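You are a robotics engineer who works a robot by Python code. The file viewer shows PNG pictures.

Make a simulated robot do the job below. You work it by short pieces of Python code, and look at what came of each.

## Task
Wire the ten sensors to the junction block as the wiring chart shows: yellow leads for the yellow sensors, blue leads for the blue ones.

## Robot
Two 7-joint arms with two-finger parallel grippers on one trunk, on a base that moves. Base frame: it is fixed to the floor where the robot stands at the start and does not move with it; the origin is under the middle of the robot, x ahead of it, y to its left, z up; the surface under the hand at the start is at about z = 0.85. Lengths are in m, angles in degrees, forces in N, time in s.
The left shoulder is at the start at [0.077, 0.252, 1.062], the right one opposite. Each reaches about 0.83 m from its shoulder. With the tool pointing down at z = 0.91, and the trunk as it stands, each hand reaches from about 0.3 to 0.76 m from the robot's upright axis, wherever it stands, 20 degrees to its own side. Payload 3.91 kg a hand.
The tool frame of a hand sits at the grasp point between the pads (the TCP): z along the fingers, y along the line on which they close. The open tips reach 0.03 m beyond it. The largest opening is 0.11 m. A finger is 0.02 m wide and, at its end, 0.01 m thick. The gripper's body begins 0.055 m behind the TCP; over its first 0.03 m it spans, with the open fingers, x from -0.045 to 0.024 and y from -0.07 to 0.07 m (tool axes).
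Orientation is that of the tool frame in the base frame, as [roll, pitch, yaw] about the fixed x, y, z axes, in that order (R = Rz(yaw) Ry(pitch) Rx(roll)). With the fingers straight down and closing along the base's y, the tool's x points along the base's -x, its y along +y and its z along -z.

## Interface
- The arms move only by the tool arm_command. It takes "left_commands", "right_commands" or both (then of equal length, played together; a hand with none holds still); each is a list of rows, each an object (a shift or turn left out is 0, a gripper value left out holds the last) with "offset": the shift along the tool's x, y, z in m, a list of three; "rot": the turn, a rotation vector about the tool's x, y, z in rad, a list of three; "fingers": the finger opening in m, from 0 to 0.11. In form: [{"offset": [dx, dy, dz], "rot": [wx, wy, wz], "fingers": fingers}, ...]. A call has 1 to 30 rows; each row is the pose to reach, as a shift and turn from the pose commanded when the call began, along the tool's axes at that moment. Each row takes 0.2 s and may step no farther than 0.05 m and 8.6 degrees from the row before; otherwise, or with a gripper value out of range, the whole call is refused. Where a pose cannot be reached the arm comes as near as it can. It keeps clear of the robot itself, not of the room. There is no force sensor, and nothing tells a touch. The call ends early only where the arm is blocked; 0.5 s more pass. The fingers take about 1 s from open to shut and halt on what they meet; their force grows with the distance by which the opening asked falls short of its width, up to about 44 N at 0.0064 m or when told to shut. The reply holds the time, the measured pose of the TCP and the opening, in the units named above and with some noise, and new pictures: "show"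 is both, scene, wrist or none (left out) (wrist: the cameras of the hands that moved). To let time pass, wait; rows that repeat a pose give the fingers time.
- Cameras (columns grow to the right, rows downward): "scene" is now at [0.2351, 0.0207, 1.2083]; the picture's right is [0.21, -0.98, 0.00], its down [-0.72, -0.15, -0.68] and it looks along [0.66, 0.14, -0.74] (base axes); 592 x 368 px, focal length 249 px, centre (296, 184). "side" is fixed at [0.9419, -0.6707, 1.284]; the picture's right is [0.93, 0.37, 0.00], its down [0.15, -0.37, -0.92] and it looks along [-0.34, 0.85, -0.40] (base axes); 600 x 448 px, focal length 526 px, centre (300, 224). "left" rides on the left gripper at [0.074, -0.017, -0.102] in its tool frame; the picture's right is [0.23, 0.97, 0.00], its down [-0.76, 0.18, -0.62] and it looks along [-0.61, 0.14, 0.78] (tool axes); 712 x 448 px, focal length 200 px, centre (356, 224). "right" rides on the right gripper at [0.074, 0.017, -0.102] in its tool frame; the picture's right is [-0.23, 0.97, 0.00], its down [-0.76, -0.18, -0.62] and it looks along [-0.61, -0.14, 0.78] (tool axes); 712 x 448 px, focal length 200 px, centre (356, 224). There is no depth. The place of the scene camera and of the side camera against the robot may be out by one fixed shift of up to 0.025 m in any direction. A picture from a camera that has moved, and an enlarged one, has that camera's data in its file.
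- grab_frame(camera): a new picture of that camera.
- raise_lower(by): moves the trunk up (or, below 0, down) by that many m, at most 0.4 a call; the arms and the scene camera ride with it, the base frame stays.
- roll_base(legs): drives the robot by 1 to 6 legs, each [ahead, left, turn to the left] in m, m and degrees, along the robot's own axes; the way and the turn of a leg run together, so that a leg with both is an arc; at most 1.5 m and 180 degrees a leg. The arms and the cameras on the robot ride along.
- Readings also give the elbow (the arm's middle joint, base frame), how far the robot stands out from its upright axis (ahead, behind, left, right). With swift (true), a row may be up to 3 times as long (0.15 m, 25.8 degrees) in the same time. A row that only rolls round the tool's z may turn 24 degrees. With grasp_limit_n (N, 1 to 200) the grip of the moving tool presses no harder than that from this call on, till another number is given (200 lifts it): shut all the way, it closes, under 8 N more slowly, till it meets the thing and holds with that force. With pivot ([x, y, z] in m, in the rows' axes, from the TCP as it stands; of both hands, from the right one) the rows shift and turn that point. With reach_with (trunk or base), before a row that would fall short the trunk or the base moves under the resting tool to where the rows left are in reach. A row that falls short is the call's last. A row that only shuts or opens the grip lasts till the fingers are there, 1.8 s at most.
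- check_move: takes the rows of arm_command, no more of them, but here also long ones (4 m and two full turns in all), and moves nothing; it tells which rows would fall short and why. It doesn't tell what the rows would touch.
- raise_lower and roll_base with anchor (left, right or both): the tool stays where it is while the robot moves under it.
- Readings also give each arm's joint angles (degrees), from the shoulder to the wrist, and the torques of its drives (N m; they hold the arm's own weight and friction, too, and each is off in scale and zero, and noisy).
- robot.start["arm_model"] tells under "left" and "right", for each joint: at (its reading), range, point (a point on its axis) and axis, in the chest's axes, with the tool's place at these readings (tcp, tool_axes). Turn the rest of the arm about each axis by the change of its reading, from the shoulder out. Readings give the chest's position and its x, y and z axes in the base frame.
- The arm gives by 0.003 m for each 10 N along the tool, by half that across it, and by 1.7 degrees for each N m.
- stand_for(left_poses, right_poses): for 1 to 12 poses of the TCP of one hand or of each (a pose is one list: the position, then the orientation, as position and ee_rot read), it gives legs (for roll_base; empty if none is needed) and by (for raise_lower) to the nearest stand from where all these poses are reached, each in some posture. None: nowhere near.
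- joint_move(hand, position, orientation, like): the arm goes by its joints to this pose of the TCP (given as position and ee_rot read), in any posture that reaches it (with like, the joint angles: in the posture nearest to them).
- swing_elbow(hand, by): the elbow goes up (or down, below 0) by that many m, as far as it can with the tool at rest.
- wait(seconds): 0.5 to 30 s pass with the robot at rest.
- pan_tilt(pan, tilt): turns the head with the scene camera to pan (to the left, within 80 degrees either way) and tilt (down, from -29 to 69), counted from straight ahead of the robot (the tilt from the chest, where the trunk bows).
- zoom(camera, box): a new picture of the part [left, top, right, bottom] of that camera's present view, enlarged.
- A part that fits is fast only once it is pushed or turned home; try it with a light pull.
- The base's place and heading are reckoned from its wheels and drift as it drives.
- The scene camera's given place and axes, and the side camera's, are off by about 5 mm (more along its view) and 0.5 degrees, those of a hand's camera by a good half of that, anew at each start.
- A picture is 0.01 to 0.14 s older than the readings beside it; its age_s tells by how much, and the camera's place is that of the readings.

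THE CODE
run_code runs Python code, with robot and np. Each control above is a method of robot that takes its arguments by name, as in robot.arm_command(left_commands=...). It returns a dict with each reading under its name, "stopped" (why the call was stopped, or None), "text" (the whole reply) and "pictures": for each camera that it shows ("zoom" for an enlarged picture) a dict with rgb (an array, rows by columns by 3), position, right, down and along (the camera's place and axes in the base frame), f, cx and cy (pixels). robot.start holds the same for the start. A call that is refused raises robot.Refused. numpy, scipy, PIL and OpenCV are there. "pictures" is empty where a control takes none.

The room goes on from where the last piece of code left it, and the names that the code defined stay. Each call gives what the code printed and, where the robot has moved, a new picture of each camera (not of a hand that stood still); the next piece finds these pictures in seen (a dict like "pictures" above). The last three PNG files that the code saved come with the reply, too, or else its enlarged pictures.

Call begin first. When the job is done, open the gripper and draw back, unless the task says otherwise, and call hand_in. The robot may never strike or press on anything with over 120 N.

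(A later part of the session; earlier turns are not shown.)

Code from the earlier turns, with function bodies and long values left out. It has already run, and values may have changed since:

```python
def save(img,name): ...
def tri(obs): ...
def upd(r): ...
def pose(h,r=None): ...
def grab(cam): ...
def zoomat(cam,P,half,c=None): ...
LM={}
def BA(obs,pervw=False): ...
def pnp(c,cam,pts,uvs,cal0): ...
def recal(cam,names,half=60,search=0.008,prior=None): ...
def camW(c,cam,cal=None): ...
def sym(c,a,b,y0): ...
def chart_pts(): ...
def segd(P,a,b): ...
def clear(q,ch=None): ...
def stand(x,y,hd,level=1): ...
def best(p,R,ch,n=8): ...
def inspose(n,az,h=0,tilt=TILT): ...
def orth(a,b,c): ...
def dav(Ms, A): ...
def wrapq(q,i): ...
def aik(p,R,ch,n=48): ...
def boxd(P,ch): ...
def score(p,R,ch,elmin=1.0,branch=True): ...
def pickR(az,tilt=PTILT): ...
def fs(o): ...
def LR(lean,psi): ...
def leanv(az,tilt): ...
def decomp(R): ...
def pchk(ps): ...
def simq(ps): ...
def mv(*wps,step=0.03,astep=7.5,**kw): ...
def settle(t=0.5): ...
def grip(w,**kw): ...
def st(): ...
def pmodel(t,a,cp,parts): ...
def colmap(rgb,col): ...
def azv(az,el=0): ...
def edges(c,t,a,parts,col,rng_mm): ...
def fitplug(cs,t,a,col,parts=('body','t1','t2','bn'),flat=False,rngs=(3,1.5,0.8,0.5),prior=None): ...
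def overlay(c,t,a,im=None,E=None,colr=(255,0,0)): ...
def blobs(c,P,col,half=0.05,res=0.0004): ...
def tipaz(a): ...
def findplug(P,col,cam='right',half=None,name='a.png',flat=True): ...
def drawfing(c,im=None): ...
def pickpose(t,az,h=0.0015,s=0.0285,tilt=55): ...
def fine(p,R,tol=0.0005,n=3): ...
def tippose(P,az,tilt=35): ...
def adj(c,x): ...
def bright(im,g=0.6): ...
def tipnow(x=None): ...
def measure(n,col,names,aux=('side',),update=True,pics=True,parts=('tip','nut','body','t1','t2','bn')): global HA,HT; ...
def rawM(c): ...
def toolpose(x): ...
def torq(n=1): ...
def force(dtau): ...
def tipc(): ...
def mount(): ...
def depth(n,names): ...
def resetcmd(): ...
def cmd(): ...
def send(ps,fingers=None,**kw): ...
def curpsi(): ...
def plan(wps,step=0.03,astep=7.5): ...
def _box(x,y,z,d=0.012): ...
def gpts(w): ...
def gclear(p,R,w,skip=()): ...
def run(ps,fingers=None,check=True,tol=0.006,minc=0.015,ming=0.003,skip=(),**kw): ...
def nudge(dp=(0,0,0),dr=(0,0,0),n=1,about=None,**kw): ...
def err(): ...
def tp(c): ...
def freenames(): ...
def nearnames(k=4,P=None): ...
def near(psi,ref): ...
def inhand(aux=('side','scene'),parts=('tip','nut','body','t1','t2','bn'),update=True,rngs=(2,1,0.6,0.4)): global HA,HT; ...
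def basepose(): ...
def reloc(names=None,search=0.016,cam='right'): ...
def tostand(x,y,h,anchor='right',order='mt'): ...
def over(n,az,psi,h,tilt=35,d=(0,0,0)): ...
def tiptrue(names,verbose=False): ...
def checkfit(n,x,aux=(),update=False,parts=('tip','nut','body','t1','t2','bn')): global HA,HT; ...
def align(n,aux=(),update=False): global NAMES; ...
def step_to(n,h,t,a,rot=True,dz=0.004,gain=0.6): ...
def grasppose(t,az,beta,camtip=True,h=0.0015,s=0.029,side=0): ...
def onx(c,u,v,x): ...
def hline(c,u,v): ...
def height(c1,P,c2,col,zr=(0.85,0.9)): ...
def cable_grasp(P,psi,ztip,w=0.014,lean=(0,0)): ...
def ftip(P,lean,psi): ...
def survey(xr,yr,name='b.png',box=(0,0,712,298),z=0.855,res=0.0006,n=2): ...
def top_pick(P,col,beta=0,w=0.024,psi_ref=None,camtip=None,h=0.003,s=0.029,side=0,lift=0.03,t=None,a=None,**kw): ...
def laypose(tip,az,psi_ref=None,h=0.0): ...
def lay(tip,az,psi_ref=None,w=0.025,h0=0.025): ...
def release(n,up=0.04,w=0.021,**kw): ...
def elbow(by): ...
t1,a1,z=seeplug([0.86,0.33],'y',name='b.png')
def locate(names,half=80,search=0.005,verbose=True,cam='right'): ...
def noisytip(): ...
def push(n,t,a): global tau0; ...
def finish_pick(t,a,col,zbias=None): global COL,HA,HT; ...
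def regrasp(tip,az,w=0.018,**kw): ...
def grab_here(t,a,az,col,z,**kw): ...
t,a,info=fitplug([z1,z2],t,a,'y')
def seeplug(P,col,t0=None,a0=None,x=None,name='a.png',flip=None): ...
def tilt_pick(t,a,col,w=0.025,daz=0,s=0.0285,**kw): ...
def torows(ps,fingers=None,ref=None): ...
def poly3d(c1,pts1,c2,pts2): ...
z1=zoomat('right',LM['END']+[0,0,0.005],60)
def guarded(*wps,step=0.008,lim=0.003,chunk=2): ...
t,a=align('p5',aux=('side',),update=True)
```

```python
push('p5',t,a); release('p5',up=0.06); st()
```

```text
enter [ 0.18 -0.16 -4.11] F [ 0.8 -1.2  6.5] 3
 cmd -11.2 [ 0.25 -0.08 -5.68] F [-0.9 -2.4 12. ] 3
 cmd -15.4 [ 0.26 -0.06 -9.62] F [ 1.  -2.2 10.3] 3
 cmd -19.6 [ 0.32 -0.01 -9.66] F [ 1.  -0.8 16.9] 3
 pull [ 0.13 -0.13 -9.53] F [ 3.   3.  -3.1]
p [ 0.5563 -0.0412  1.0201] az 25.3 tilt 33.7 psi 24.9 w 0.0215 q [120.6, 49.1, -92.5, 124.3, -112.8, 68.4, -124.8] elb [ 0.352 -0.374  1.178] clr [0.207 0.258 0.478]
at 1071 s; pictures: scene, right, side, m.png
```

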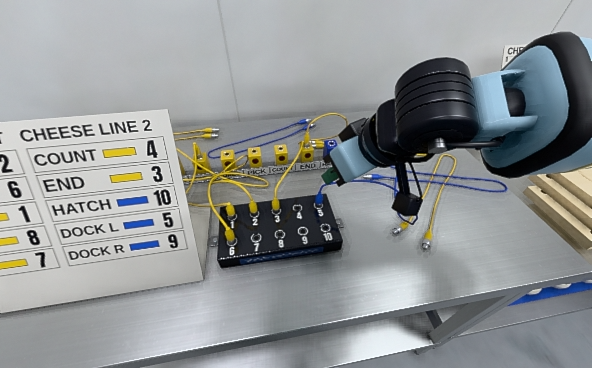

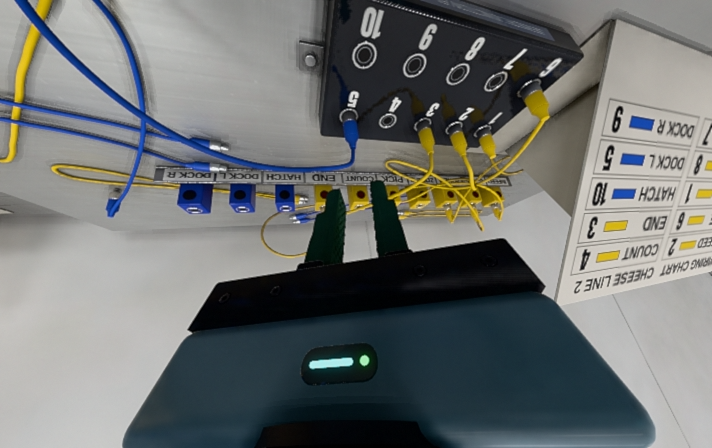

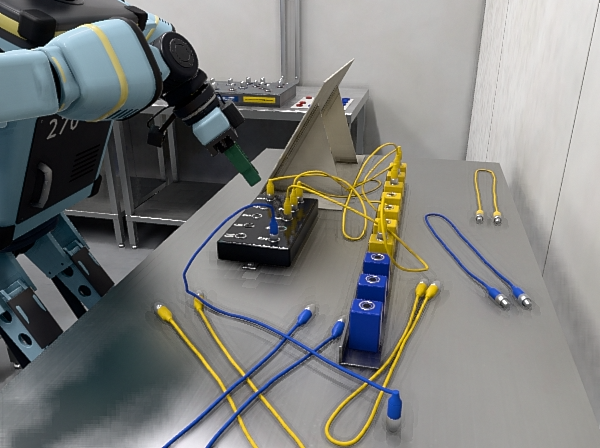

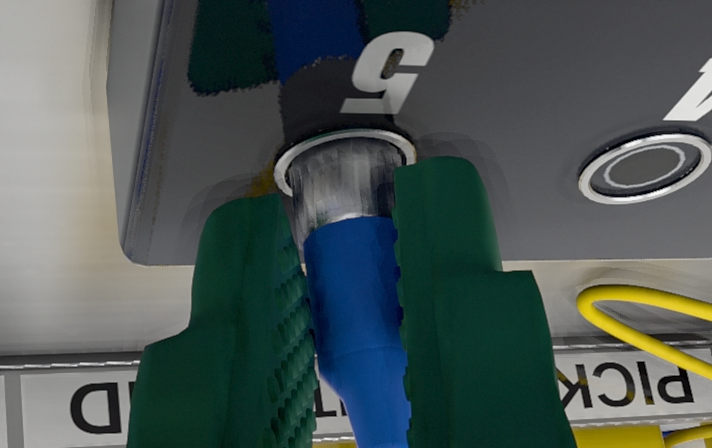

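```python
def tp_(tip,az):
    pp,l,psi=pickpose(np.array([tip[0],tip[1],0.8573]),az); return pp,LR(l,psi)
def gp_(tip,az,beta=0,camtip=True):
    pp,l,psi=grasppose(np.array([tip[0],tip[1],0.8573]),az,beta,camtip); return pp,LR(l,psi)
tasks={'topB':gp_((0.845,-0.40),-80),'tiltB':tp_((0.87,-0.37),5),'DL0':inspose('DOCKL',0),'DL20':inspose('DOCKL',20),'DL45':inspose('DOCKL',45),'p4_0':inspose('p4',0),'p4_10':inspose('p4',10),'CO0':inspose('COUNT',0),'CO20':inspose('COUNT',20),'Y3a':tp_((0.51,-0.165),125),'Y3b':tp_((0.455,-0.19),140)}
print(' '*20,list(tasks))
for s in [(0.05,0.11,0),(0.187,-0.066,9.4),(0.15,0,0),(0.2,0.05,0),(0.15,0.05,-10),(0.1,0,0),(0.2,0,0),(0.1,0.05,-10)]:
    ch=stand(*s); print('%-20s'%str(s),[fs(score(*v,ch)) for v in tasks.values()])
```

```text
['topB', 'tiltB', 'DL0', 'DL20', 'DL45', 'p4_0', 'p4_10', 'CO0', 'CO20', 'Y3a', 'Y3b']
(0.05, 0.11, 0)      [' -- ', ' 0.8', ' 2.0', ' 0.4', ' 1.4', ' 1.4', ' 1.3', ' 1.9', ' 1.6', ' 1.3', ' 1.0']
(0.187, -0.066, 9.4) [' 1.9', ' 0.3', ' 1.3', ' 1.2', ' 1.2', ' 1.1', ' 1.0', ' 1.5', ' 2.0', ' 1.1', ' 0.9']
(0.15, 0, 0)         [' 0.2', ' 0.9', ' 2.0', ' 2.0', '-1.1', ' 1.2', ' 1.1', ' 1.4', ' 1.8', ' 1.7', ' 1.7']
(0.2, 0.05, 0)       [' 1.4', ' 0.9', ' 1.3', ' 1.4', '-1.4', ' 0.5', ' 0.3', ' 1.9', ' 1.9', ' 1.6', ' 1.4']
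(0.15, 0.05, -10)    [' -- ', ' 1.6', ' 2.0', ' 1.6', ' 0.6', ' 1.3', ' 1.1', ' 1.1', ' 1.5', ' 1.7', ' 1.5']
(0.1, 0, 0)          [' -- ', ' 1.3', ' 2.0', ' 1.7', ' 0.3', ' 1.5', ' 1.5', ' 1.3', ' 1.6', ' 1.8', ' 1.6']
(0.2, 0, 0)          [' 1.8', ' 0.6', ' 1.4', ' 1.4', ' 0.4', ' 0.9', ' 0.7', ' 1.5', ' 1.9', ' 1.4', ' 1.3']
(0.1, 0.05, -10)     [' -- ', ' 1.6', ' 2.0', ' 1.0', ' 0.9', ' 1.5', ' 1.6', ' 0.9', ' 1.2', ' 1.6', ' 1.4']
at 1071 s; pictures: none, as the robot has not moved
```

```python
mv(([0.56,-0.10,1.10],leanv(20,30),0),([0.64,-0.25,1.10],leanv(0,15),-120))
tostand(0.175,-0.03,0)
mv(([0.70,-0.30,1.04],leanv(0,15),-170)); settle()
reloc(['DOCKR','DOCKL','HATCH','p10','p4','p9'])
mv(([0.82,-0.34,0.97],leanv(10,8),-255),fingers=0.024); settle()
t,a,z=seeplug([0.84,-0.37],'b'); st()
```

```text
base [ 0.165 -0.029  0.036] None
reloc ['DOCKR', 'DOCKL', 'HATCH', 'p10', 'p4', 'p9'] [ 1.7 -0.3  0.8] [-0.01 -0.01  0.11] res 0.05 base [ 0.166 -0.03   0.142]
 plug body [ 0.8233 -0.3679] az 77.4 28 17 0.175
Traceback (most recent call last):
  File "code152", line 7, in <module>
    t,a,z=seeplug([0.84,-0.37],'b'); st()
          ~~~~~~~^^^^^^^^^^^^^^^^^^
  File "code88", line 21, in seeplug
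    if info['inl']<22: raise RuntimeError('poor plug fit')
                       ^^^^^^^^^^^^^^^^^^^^^^^^^^^^^^^^^^^
RuntimeError: poor plug fit
at 1088 s; pictures: scene, right, left, side, a.png
```

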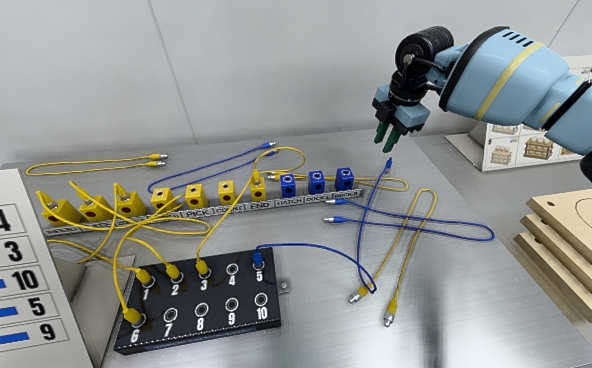

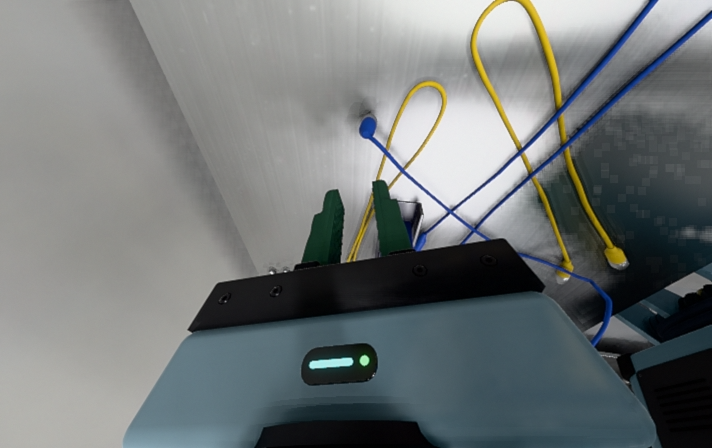

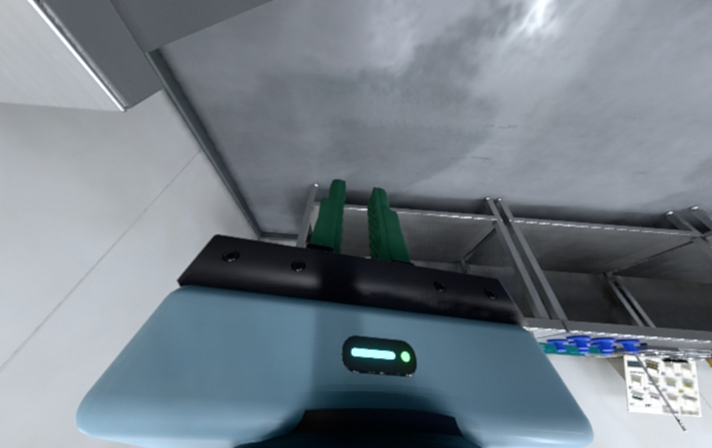

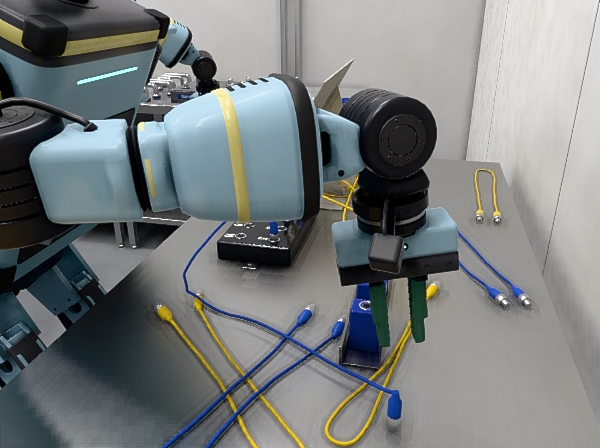

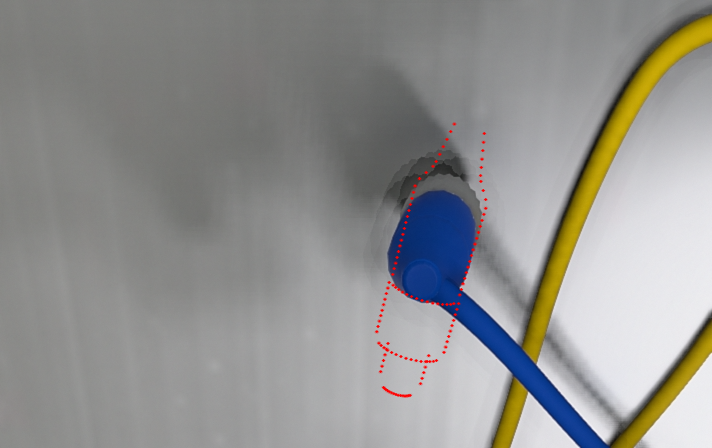

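```python
cs=grab('side'); cr=grab('right'); cc=grab('scene')
top,r_=tri([(cs,396,391),(cr,367,133)]); print(top,r_)
t0=np.array([top[0],top[1],0.849]); a0=np.array([0,0,1.])
zs=[zoomat('right',t0+[0,0,0.025],60),zoomat('side',t0+[0,0,0.025],50)]
save(np.hstack([bright(overlay(z,t0,a0),0.7) for z in zs]),'a.png')
```

```text
[ 0.8219 -0.3755  0.9057] [0.0008, 0.0008]
at 1088 s; pictures: a.png
```

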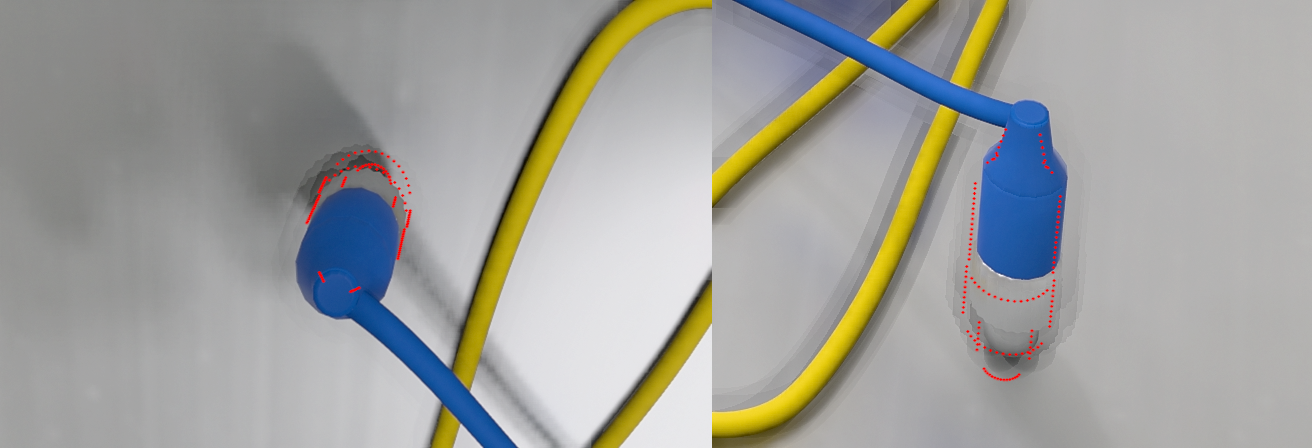

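```python
HT0=np.array([0.0112,0.0002,0.0503])
def standpose(t,az,psi,back=0,up=0):
    l=leanv(az,35); R=LR(l,psi); return t-R@HT0-azv(az)*back+[0,0,up],l,psi
mv(standpose(t0,90,-270,0.05,0.06),standpose(t0,90,-270,0.03,0.005),fingers=0.032,step=0.015); settle(); st()
z1=zoomat('right',t0+[0,0,0.025],70)
t1,a1,info=fitplug([zs[0],z1],t0,a0,'b',rngs=(4,2,1,0.5)); print(t1,a1,info['n'],info['inl'],info['med'])
save(np.hstack([bright(overlay(z,t1,a1),0.7) for z in [zs[0],z1]]),'a.png')
```

```text
Traceback (most recent call last):
  File "code154", line 5, in <module>
    mv(standpose(t0,90,-270,0.05,0.06),standpose(t0,90,-270,0.03,0.005),fingers=0.032,step=0.015); settle(); st()
    ~~^^^^^^^^^^^^^^^^^^^^^^^^^^^^^^^^^^^^^^^^^^^^^^^^^^^^^^^^^^^^^^^^^^^^^^^^^^^^^^^^^^^^^^^^^^^
  File "code27", line 50, in mv
    def mv(*wps,step=0.03,astep=7.5,**kw): run(plan(wps,step,astep),**kw)
                                           ~~~^^^^^^^^^^^^^^^^^^^^^^^^^^^
  File "code37", line 43, in run
    if 'every row is in reach' not in t: raise RuntimeError('CHECK '+t)
                                         ^^^^^^^^^^^^^^^^^^^^^^^^^^^^^^
RuntimeError: CHECK right hand would fall short: row 8, 9, 10, 11, 12 (row 8: the arm is stretched; short by 0.008 m and 3.0 degrees; the last pose is in reach with the trunk moved by -0.05 m; with reach_with the robot looks for a place from which the rows are in reach)
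at 1088 s; pictures: scene, side
```

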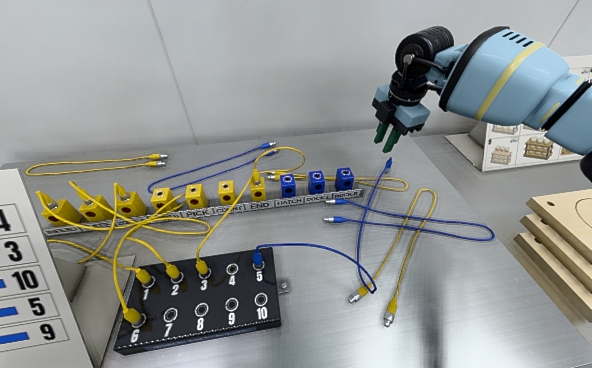

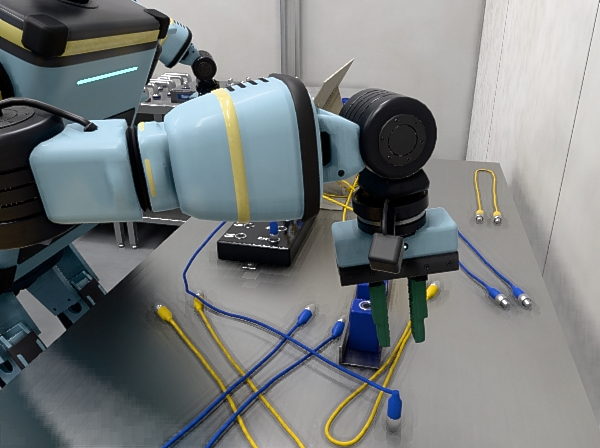

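```python
def sp_(t,az):
    p,l,psi=standpose(t,az,az,0.03); return p,LR(l,psi)
tasks={'g70':sp_(t0,70),'g80':sp_(t0,80),'g90':sp_(t0,90),'DL20':inspose('DOCKL',20),'DL70':inspose('DOCKL',70),'DL80':inspose('DOCKL',80),'DL90':inspose('DOCKL',90)}
print(' '*20,list(tasks))
for s in [(0.187,-0.066,9.4),(0.2,-0.1,0),(0.2,-0.15,0),(0.2,-0.1,10),(0.2,-0.15,10),(0.2,-0.2,10)]:
    ch=stand(*s); print('%-20s'%str(s),[fs(score(*v,ch)) for v in tasks.values()],[None if score(*v,ch) is None else int(score(*v,ch)[1][6]) for v in tasks.values()])
```

```text
['g70', 'g80', 'g90', 'DL20', 'DL70', 'DL80', 'DL90']
(0.187, -0.066, 9.4) [' 2.0', ' 1.8', ' 2.0', ' 1.2', ' 0.8', ' 1.5', ' 2.0'] [115, 102, 88, -116, 156, 142, 131]
(0.2, -0.1, 0)       [' 1.9', ' 2.0', ' 1.8', ' 1.7', ' 0.8', ' 1.5', ' 2.0'] [120, 104, 92, -113, 149, 142, 130]
(0.2, -0.15, 0)      [' 2.0', ' 1.9', ' 2.0', ' 1.9', ' 0.8', ' 1.3', ' 1.9'] [127, 113, 98, -109, 156, 142, 134]
(0.2, -0.1, 10)      [' 1.9', ' 2.0', ' 1.9', ' 1.2', ' 0.4', ' 1.1', ' 1.7'] [120, 108, 96, -109, 159, 149, 137]
(0.2, -0.15, 10)     [' 1.9', ' 1.8', ' 2.0', ' 1.4', ' 0.2', ' 1.0', ' 1.7'] [131, 114, 102, -104, 159, 151, 138]
(0.2, -0.2, 10)      [' 1.7', ' 2.0', ' 1.9', ' 1.7', ' 0.2', ' 0.8', ' 1.5'] [138, 123, 110, -101, 167, 150, 142]
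at 1088 s; pictures: none, as the robot has not moved
```

```python
mv(([0.80,-0.36,1.02],leanv(60,10),-260))
tostand(0.205,-0.09,0)
mv(standpose(t0,85,-275,0.05,0.07),fingers=0.032,step=0.015); settle()
try: reloc(['DOCKR','DOCKL','HATCH','p10','p4','p9'])
except RuntimeError as e: print(e)
mv(standpose(t0,85,-275,0.035,0.005),step=0.015); settle(); st()
z1=zoomat('right',t0+[0,0,0.025],70)
t1,a1,info=fitplug([zs[0],z1],t0,a0,'b',rngs=(4,2,1,0.5)); print(t1,a1,info['n'],info['inl'],info['med'])
save(np.hstack([bright(overlay(z,t1,a1),0.7) for z in [zs[0],z1]]),'a.png')
```

```text
base [ 0.206 -0.091  0.442] None
reloc: too few rings
p [ 0.8179 -0.4302  0.902 ] az 85.0 tilt 35.0 psi -275.0 w 0.0324 q [93.7, 47.9, -68.2, 61.3, -71.1, 79.0, 102.4] elb [ 0.503 -0.571  1.076] clr [0.578 0.143 0.182]
[ 0.8239 -0.3752  0.8491] [-0.0553  0.1177  0.9915] 76 42 0.173
at 1096 s; pictures: scene, right, left, side, a.png
```

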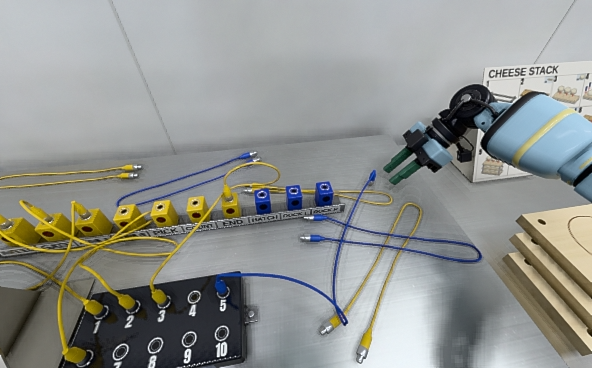

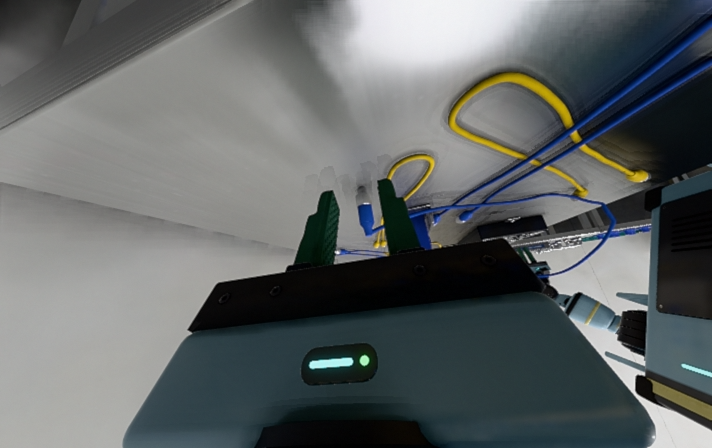

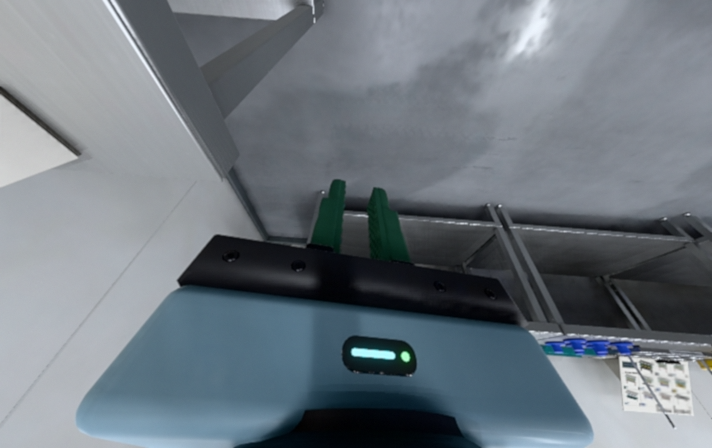

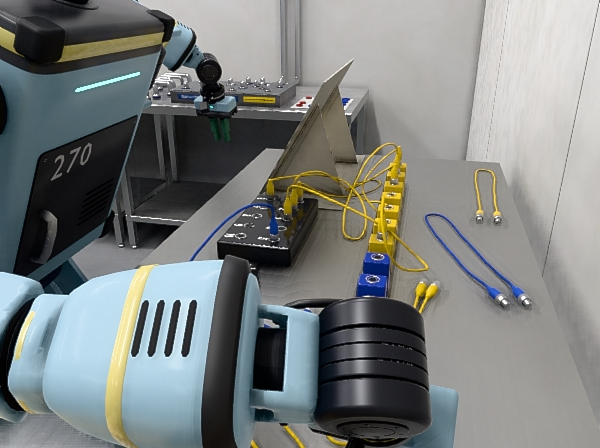

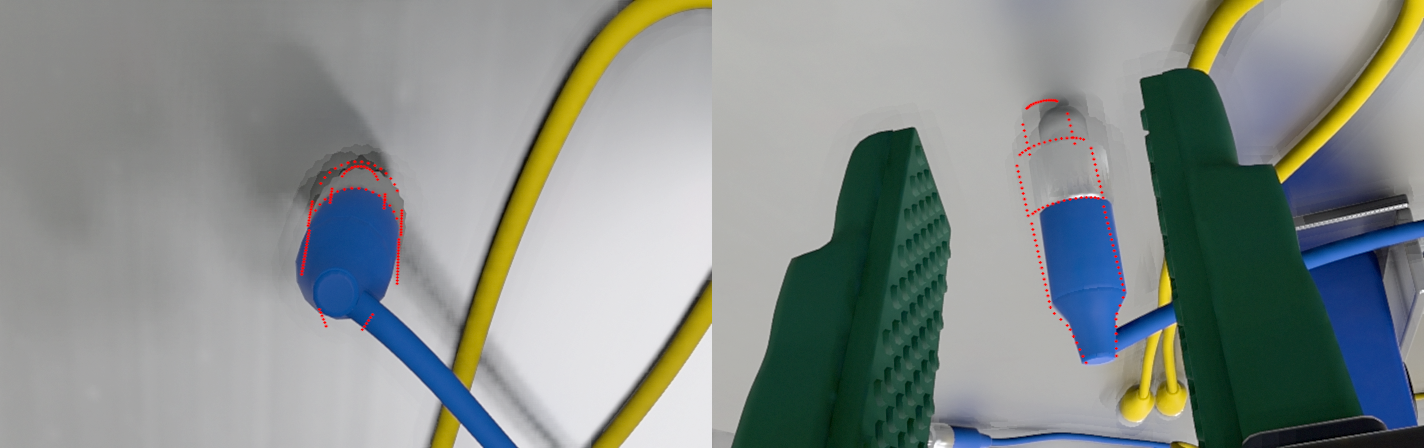

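```python
mv(standpose(t0,85,-275,-0.0,0.085),step=0.015); settle()
z2=zoomat('right',t0+[0,0,0.025],70)
pr=lambda tt,aa:np.r_[(tt[2]-0.849)/1e-3*0.5,aa[:2]/0.02*0.5]
best=None
for dx in (-0.002,0):
  for dy in (-0.003,0,0.003):
    o=fitplug([z1,z2],t0+[dx,dy,0],a0,'b',rngs=(3,1.5,0.8,0.5),prior=pr)
    if best is None or o[2]['inl']>best[2]['inl']: best=o
t1,a1,info=best; print(t1,a1,info['n'],info['inl'],info['med'])
save(np.hstack([bright(overlay(z,t1,a1),0.7) for z in [z1,z2]]),'a.png')
```

```text
[ 0.8219 -0.3709  0.8489] [-0.0059  0.0005  1.    ] 124 73 0.129
at 1098 s; pictures: scene, right, side, a.png
```

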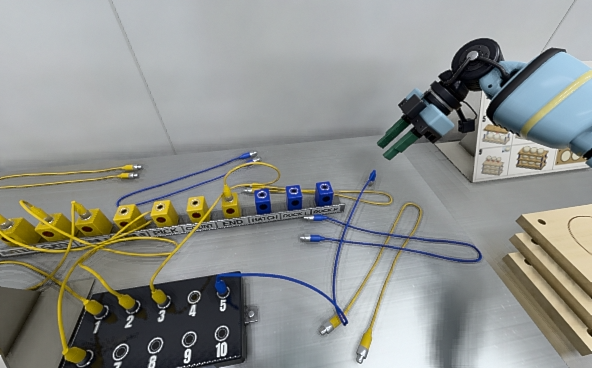

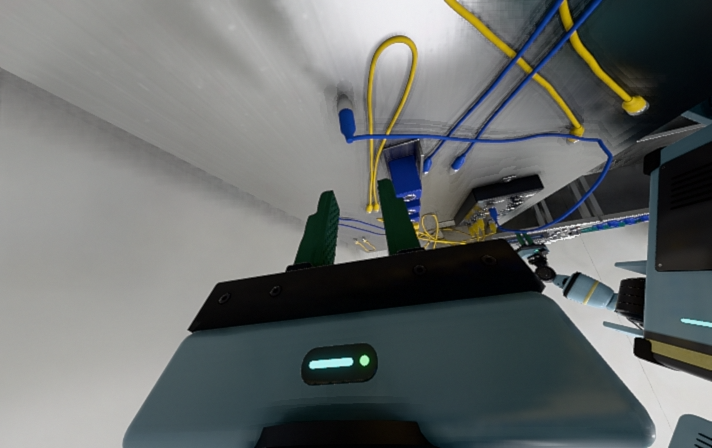

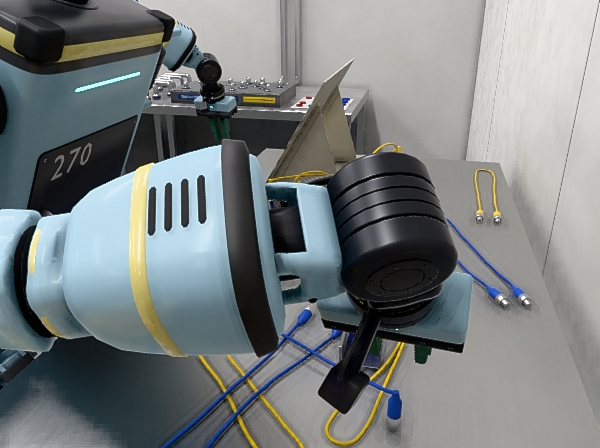

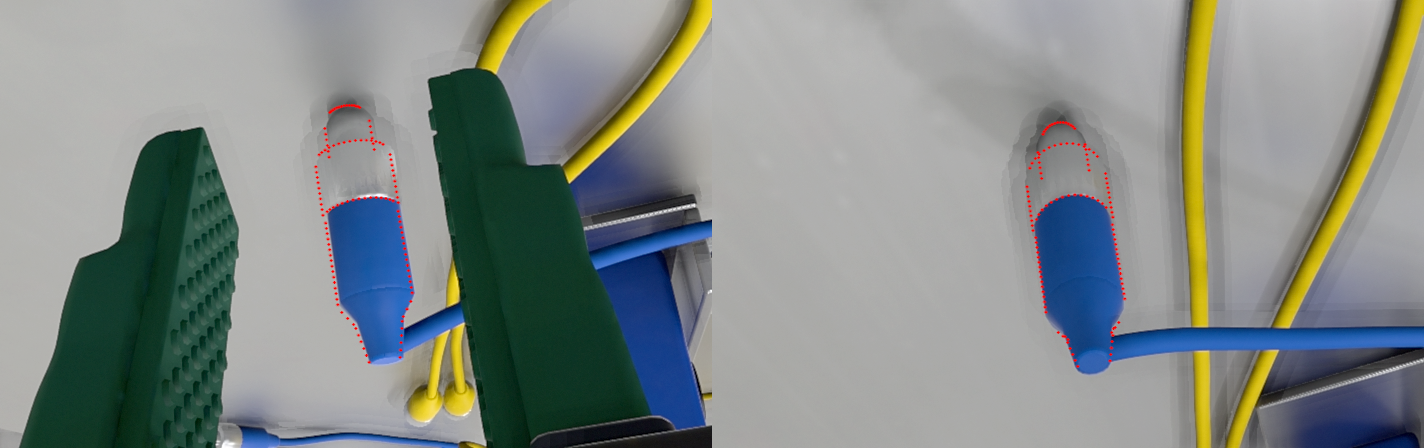

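```python
mv(standpose(t1,85,-275,0.035,0.03),standpose(t1,85,-275,0.03,0.0),step=0.015); settle()
bs=[pose('right')[0]-cmd()[0],toolpose(np.zeros(6))[0]-cmd()[0]]
mv(standpose(t1,85,-275,0.012,0.0),step=0.006); settle(); bs+=[pose('right')[0]-cmd()[0],toolpose(np.zeros(6))[0]-cmd()[0]]
z3=zoomat('right',t1+[0,0,0.025],70); p3,R3=tp(z3)
pr=lambda tt,aa:np.r_[(tt-t1)@azv(85)/1e-3*2,aa[:2]/0.02*0.5]
t2,a2,info=fitplug([z3],t1,a1,'b',rngs=(2,1,0.5),prior=pr); print(t2,a2,info['n'],info['inl'],info['med'],np.mean(bs,0)*1000,(p3-cmd()[0])*1000)
save(bright(overlay(z3,t2,a2),0.7),'a.png')
b=p3-cmd()[0]; b=b-azv(85)*((b-np.mean(bs,0))@azv(85))
pp,l,psi=standpose(t2,85,-275); mv((pp-b,l,psi),step=0.004); settle()
im=zoomat('right',t2+[0,0,0.025],70)['rgb']
wd=grip(0.0); settle(); print('width',wd)
save(bright(np.hstack([im,zoomat('right',t2+[0,0,0.025],70)['rgb']]),0.7),'b.png')
```

```text
[ 0.8212 -0.3708  0.8476] [0.001  0.0038 1.    ] 62 55 0.051 [ 0.0558  0.1602 -0.0866] [-0.5654  0.1624 -1.0841]
width 0.0133
at 1105 s; pictures: scene, right, side, a.png, b.png
```

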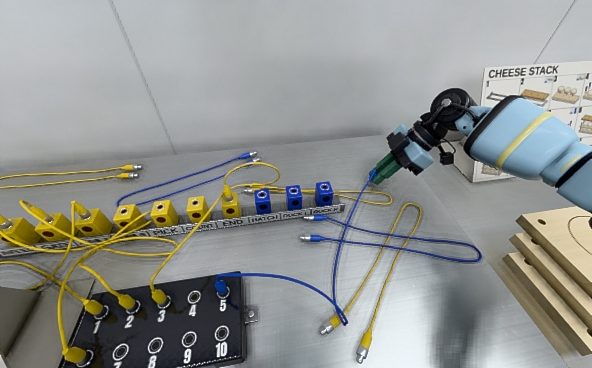

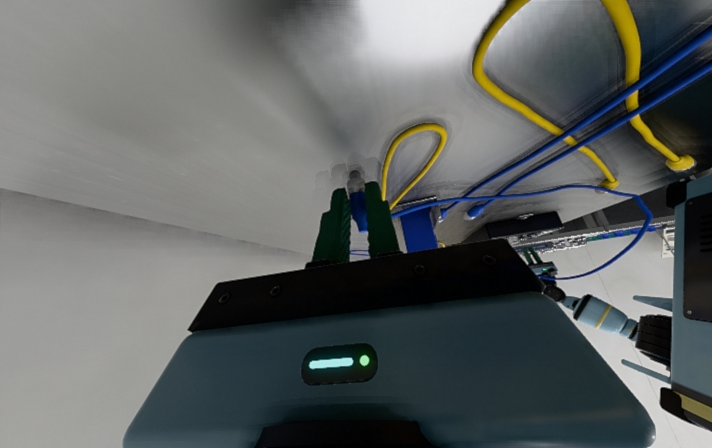

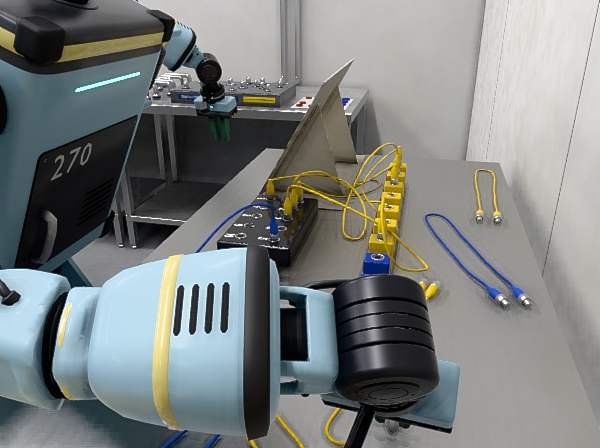

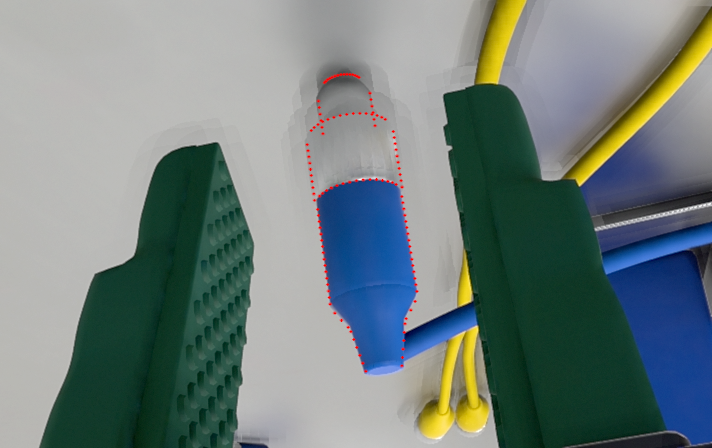

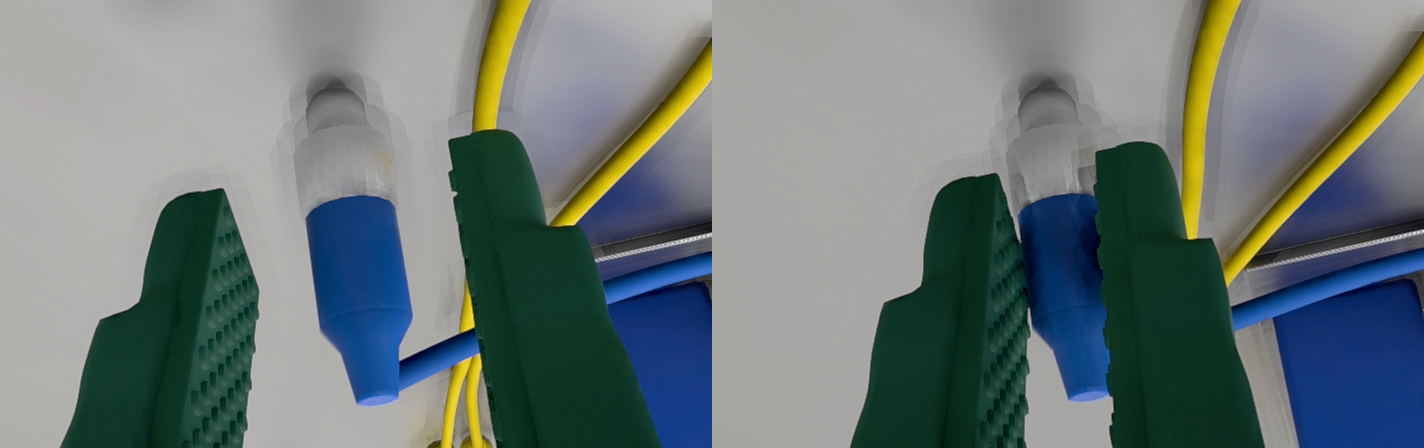

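```python
z4=zoomat('right',t2+[0,0,0.025],70); p4_,R4=tp(z4)
HA=R4.T@np.array([0,0,1.]); HT=HT0.copy(); COL='b'
tt=p4_+R4@HT; v=tt-z4['position']; v/=np.linalg.norm(v)
t3,a3,info=fitplug([z4],tt,R4@HA,'b',rngs=(2,1,0.5),prior=lambda t_,a_:np.r_[(t_-tt)@v/1e-3*2,a_[:2]/0.02*0.5])
HT=R4.T@(t3-p4_); HA=R4.T@a3; print(HT*1000,HA,info['n'],info['inl'],info['med'])
nudge([0,0,0.05],n=4); p,R=cmd()
mv((p+[0,0,0.07],leanv(85,35),-275),over('DOCKL',88,-272,0.06,d=(0,-0.06,0)),over('DOCKL',88,-272,0.04),step=0.015); settle()
reloc(['DOCKL','DOCKR','HATCH','p4','p10','p9']); st()
save(bright(zoomat('right',LM['DOCKL']+[0,0,0.02],110)['rgb'],0.7),'a.png')
```

```text
[11.0432  0.5071 50.2713] [-0.5715 -0.0037 -0.8206] 45 39 0.077
reloc ['DOCKL', 'DOCKR', 'p4'] [1.2 0.6 0.3] [-0.04 -0.05  0.2 ] res 0.06 base [ 0.206 -0.092  0.646]
p [ 0.7767 -0.1867  0.9991] az 88.2 tilt 35.0 psi -271.8 w 0.0133 q [102.5, 35.2, -71.3, 87.5, -79.3, 72.9, 140.8] elb [ 0.557 -0.511  1.105] clr [0.408 0.183 0.224]
at 1112 s; pictures: scene, right, side, a.png
```

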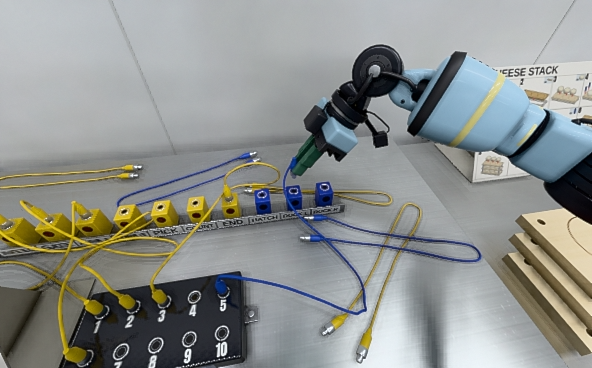

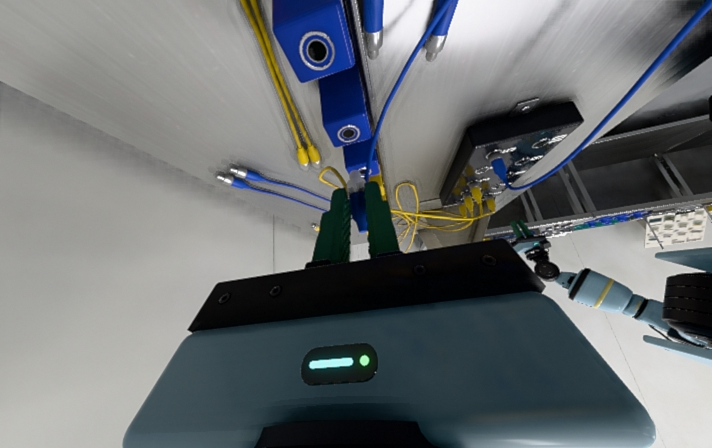

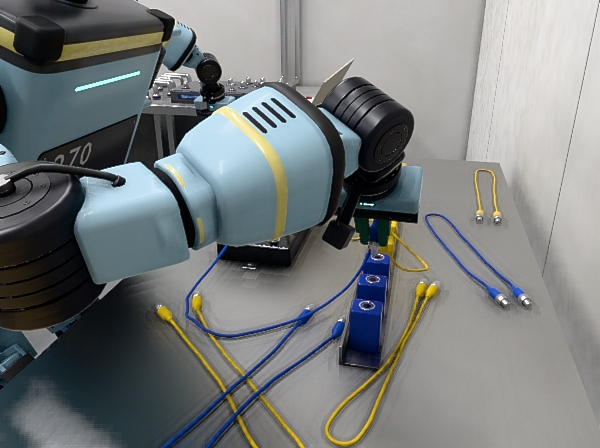

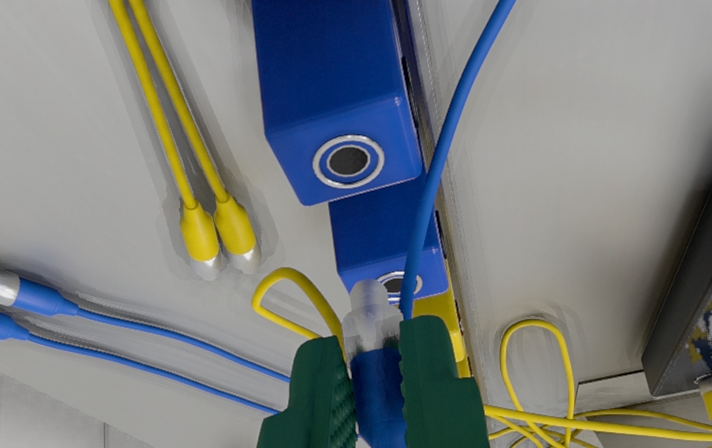

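```python
mv(over('DOCKL',88,-272,0.018),step=0.012); t,a=align('DOCKL',aux=('scene',),update=False)
```

```text
locate ['DOCKL', 'DOCKR', 'p4'] shift mm [-1.   -0.66 -0.55] deg [ 0.02 -0.02 -0.12] res 10.5
 fit 102 68 0.158 change mm [ 0.71  1.01 -0.61] tip-socket [ 0.41  1.51 17.83] lean [-0.5  0.2]
 at [-0.28  0.25  8.57] [ 0.1 -0.1] ['DOCKL', 'DOCKR']
 at [-0.19  0.59  3.97] [ 0.1 -0.2] ['DOCKL', 'DOCKR']
 fit 95 65 0.117 change mm [ 0.86  1.52 -0.38] tip-socket [0.67 2.11 3.59] lean [-0.8 -1.4]
at 1116 s; pictures: scene, right, side, m.png
```

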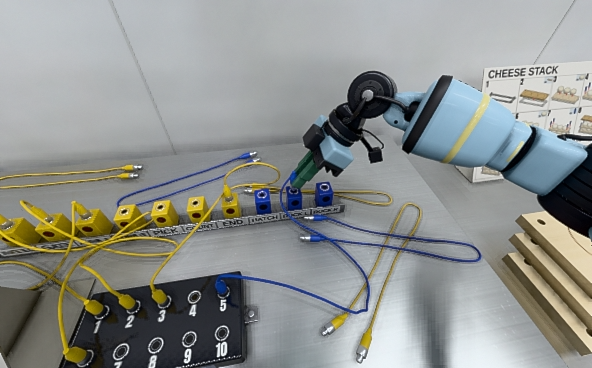

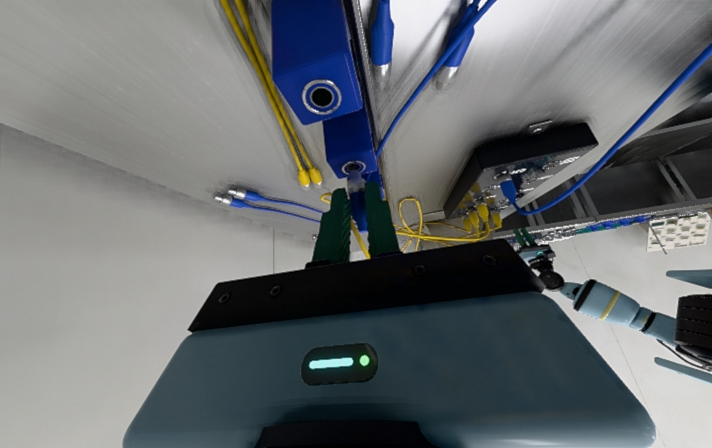

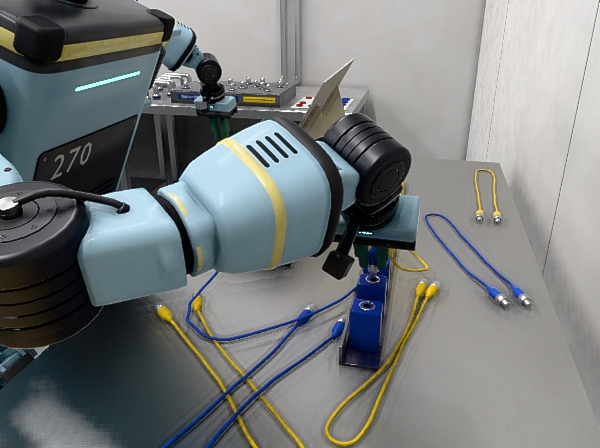

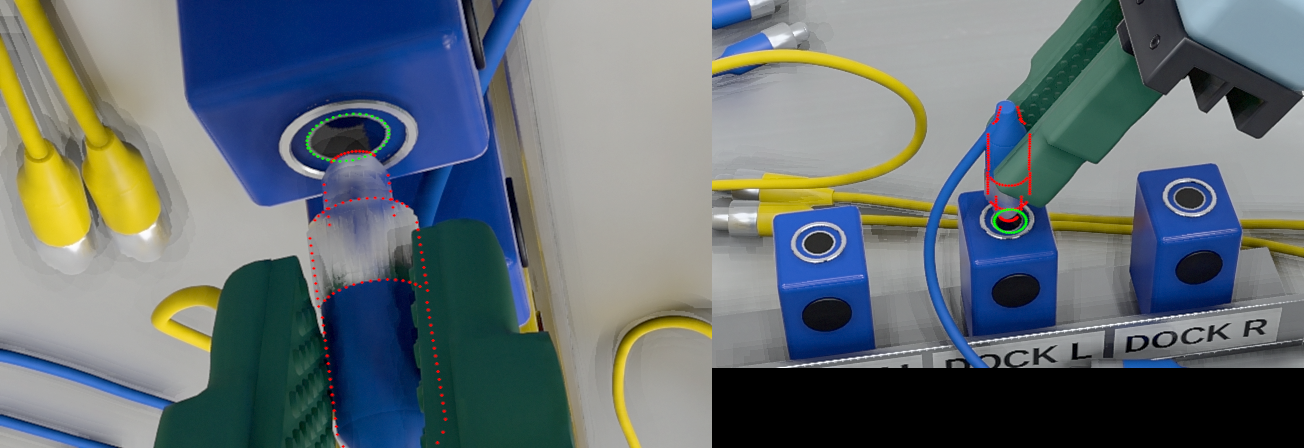

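```python
t,a,x,got=tiptrue(NAMES); t,a=checkfit('DOCKL',x)
push('DOCKL',t,a)
```

```text
fit 50 39 0.093 change mm [ 0.41 -0.1  -0.05] tip-socket [0.22 0.48 3.92] lean [-0.5 -0.1]
 enter [-0.48  0.11 -3.85] F [0.7 0.2 4.2] 1
 cmd -11.2 [-0.31  0.14 -5.11] F [0.6 0.1 8.7] 1
 cmd -15.4 [-0.37  0.16 -9.7 ] F [-0.5  1.5  7.9] 1
 cmd -19.6 [-0.34  0.19 -9.72] F [-0.9 -1.2 15.4] 1
 pull [-0.3   0.09 -9.78] F [-0.6 -0.8 -5.7]
at 1126 s; pictures: scene, right, side, m.png
```

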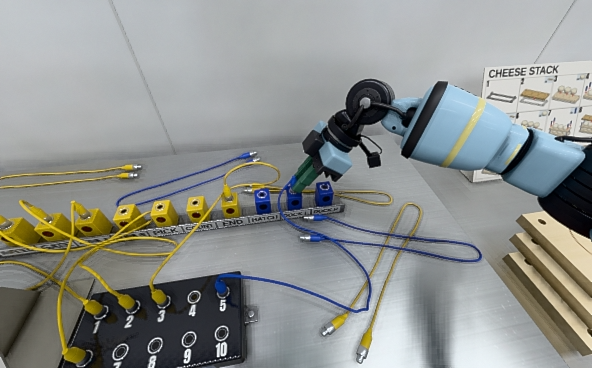

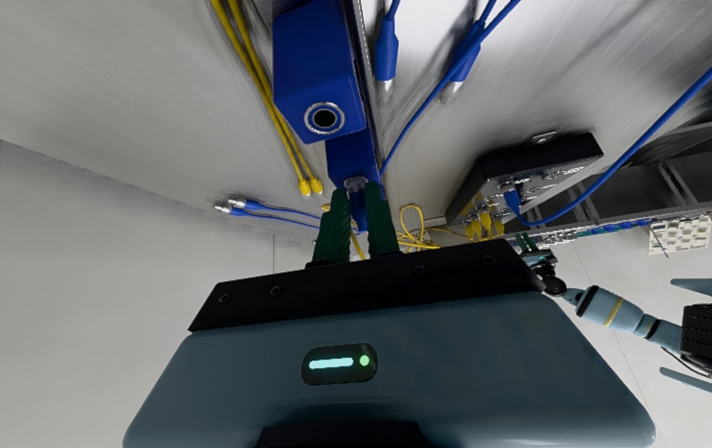

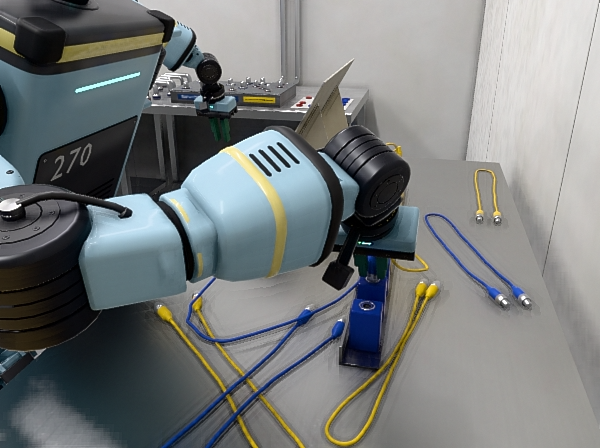

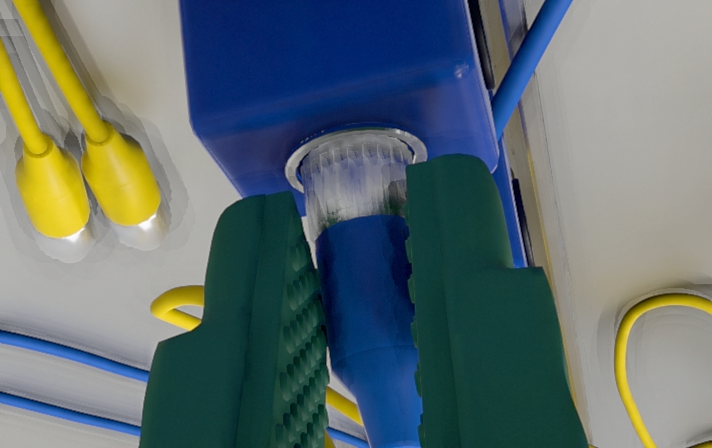

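```python
release('DOCKL',up=0.07)
mv(([0.68,-0.27,1.08],leanv(30,15),-160),([0.58,-0.26,1.06],(0,0),-120),fingers=0.003); settle()
survey((0.36,0.92),(-0.55,0.08),'b.png',res=0.0007); st()
```

```text
p [ 0.5798 -0.2593  1.0601] az 0.0 tilt 0.0 psi -120.0 w 0.0027 q [119.0, 44.9, -74.8, 128.3, -76.9, 102.3, 25.9] elb [ 0.528 -0.554  1.178] clr [0.386 0.258 0.401]
at 1135 s; pictures: scene, right, side, b.png
```

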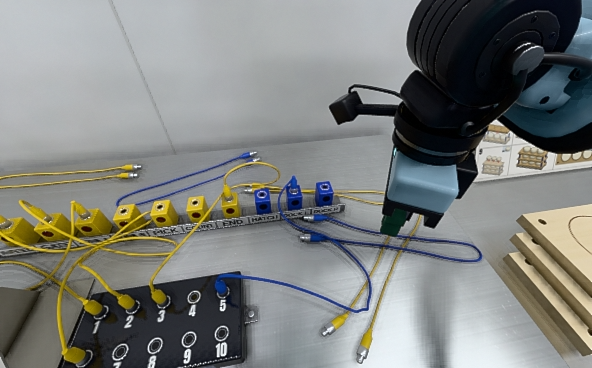

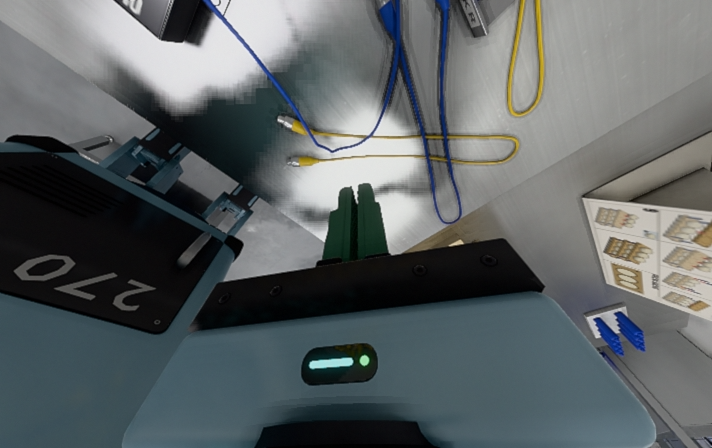

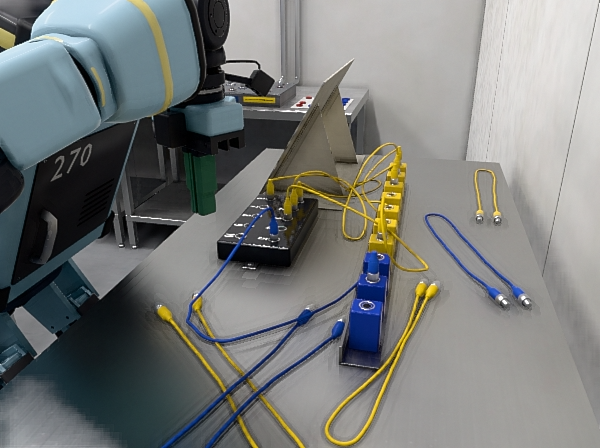

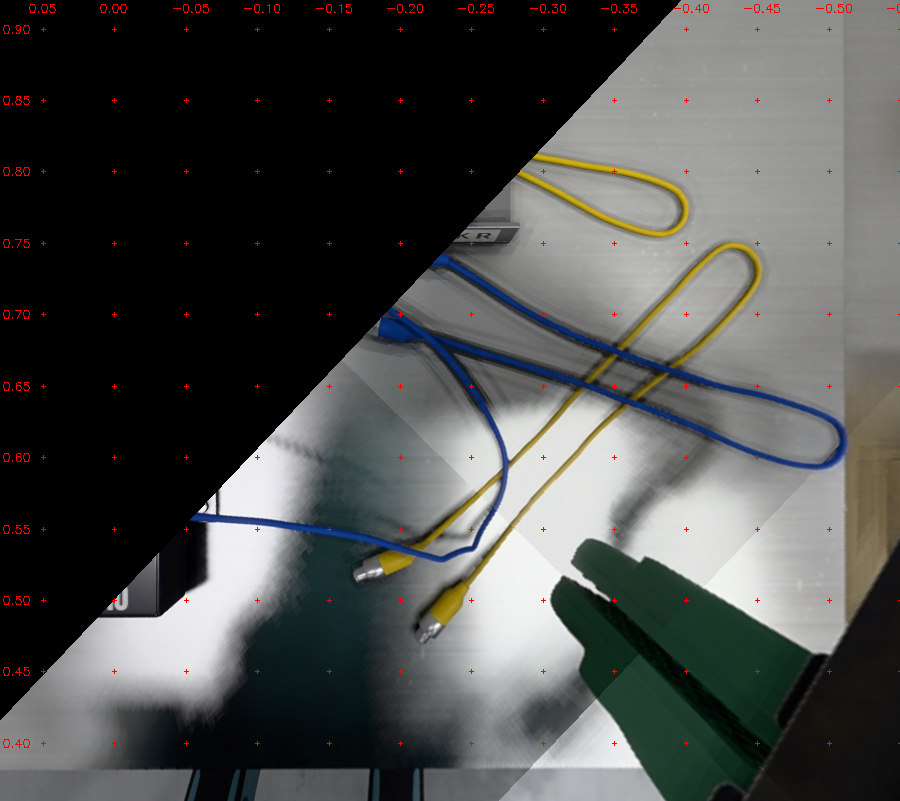

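```python
cs=grab('side'); cr=grab('right'); cc=grab('scene'); print('V',tri([(cc,367,309),(cr,333,151)]))
tostand(0.09,0.02,0)
mv(([0.55,-0.16,1.04],leanv(90,15),-70),fingers=0.025); settle(); reloc(['p10','p9','p4','p8','p7','HATCH'])
t=np.array([0.473,-0.214,0.8573]); a=-azv(140)
pp,l,psi=pickpose(t,140,0.09); mv((pp,l,near(psi,-60))); settle()
t,a,z=seeplug(t+a*0.025,'y',t,a); st()
```

```text
V (array([ 0.5402, -0.2502,  0.8599]), [0.0001, 0.0001])
base [0.092 0.023 0.546] None
reloc ['p10', 'HATCH'] [-0.1  1.4  0.1] [ 0.   -0.   -0.27] res 0.0 base [0.093 0.027 0.281]
 plug body [ 0.4941 -0.2316] az 140.0 62 44 0.101
p [ 0.5115 -0.245   0.9638] az 140.0 tilt 55.0 psi -40.0 w 0.0247 q [88.7, 54.1, -66.5, 88.6, -51.1, 106.3, -99.8] elb [ 0.354 -0.48   1.073] clr [0.43  0.154 0.384]
at 1145 s; pictures: scene, right, left, side, a.png
```

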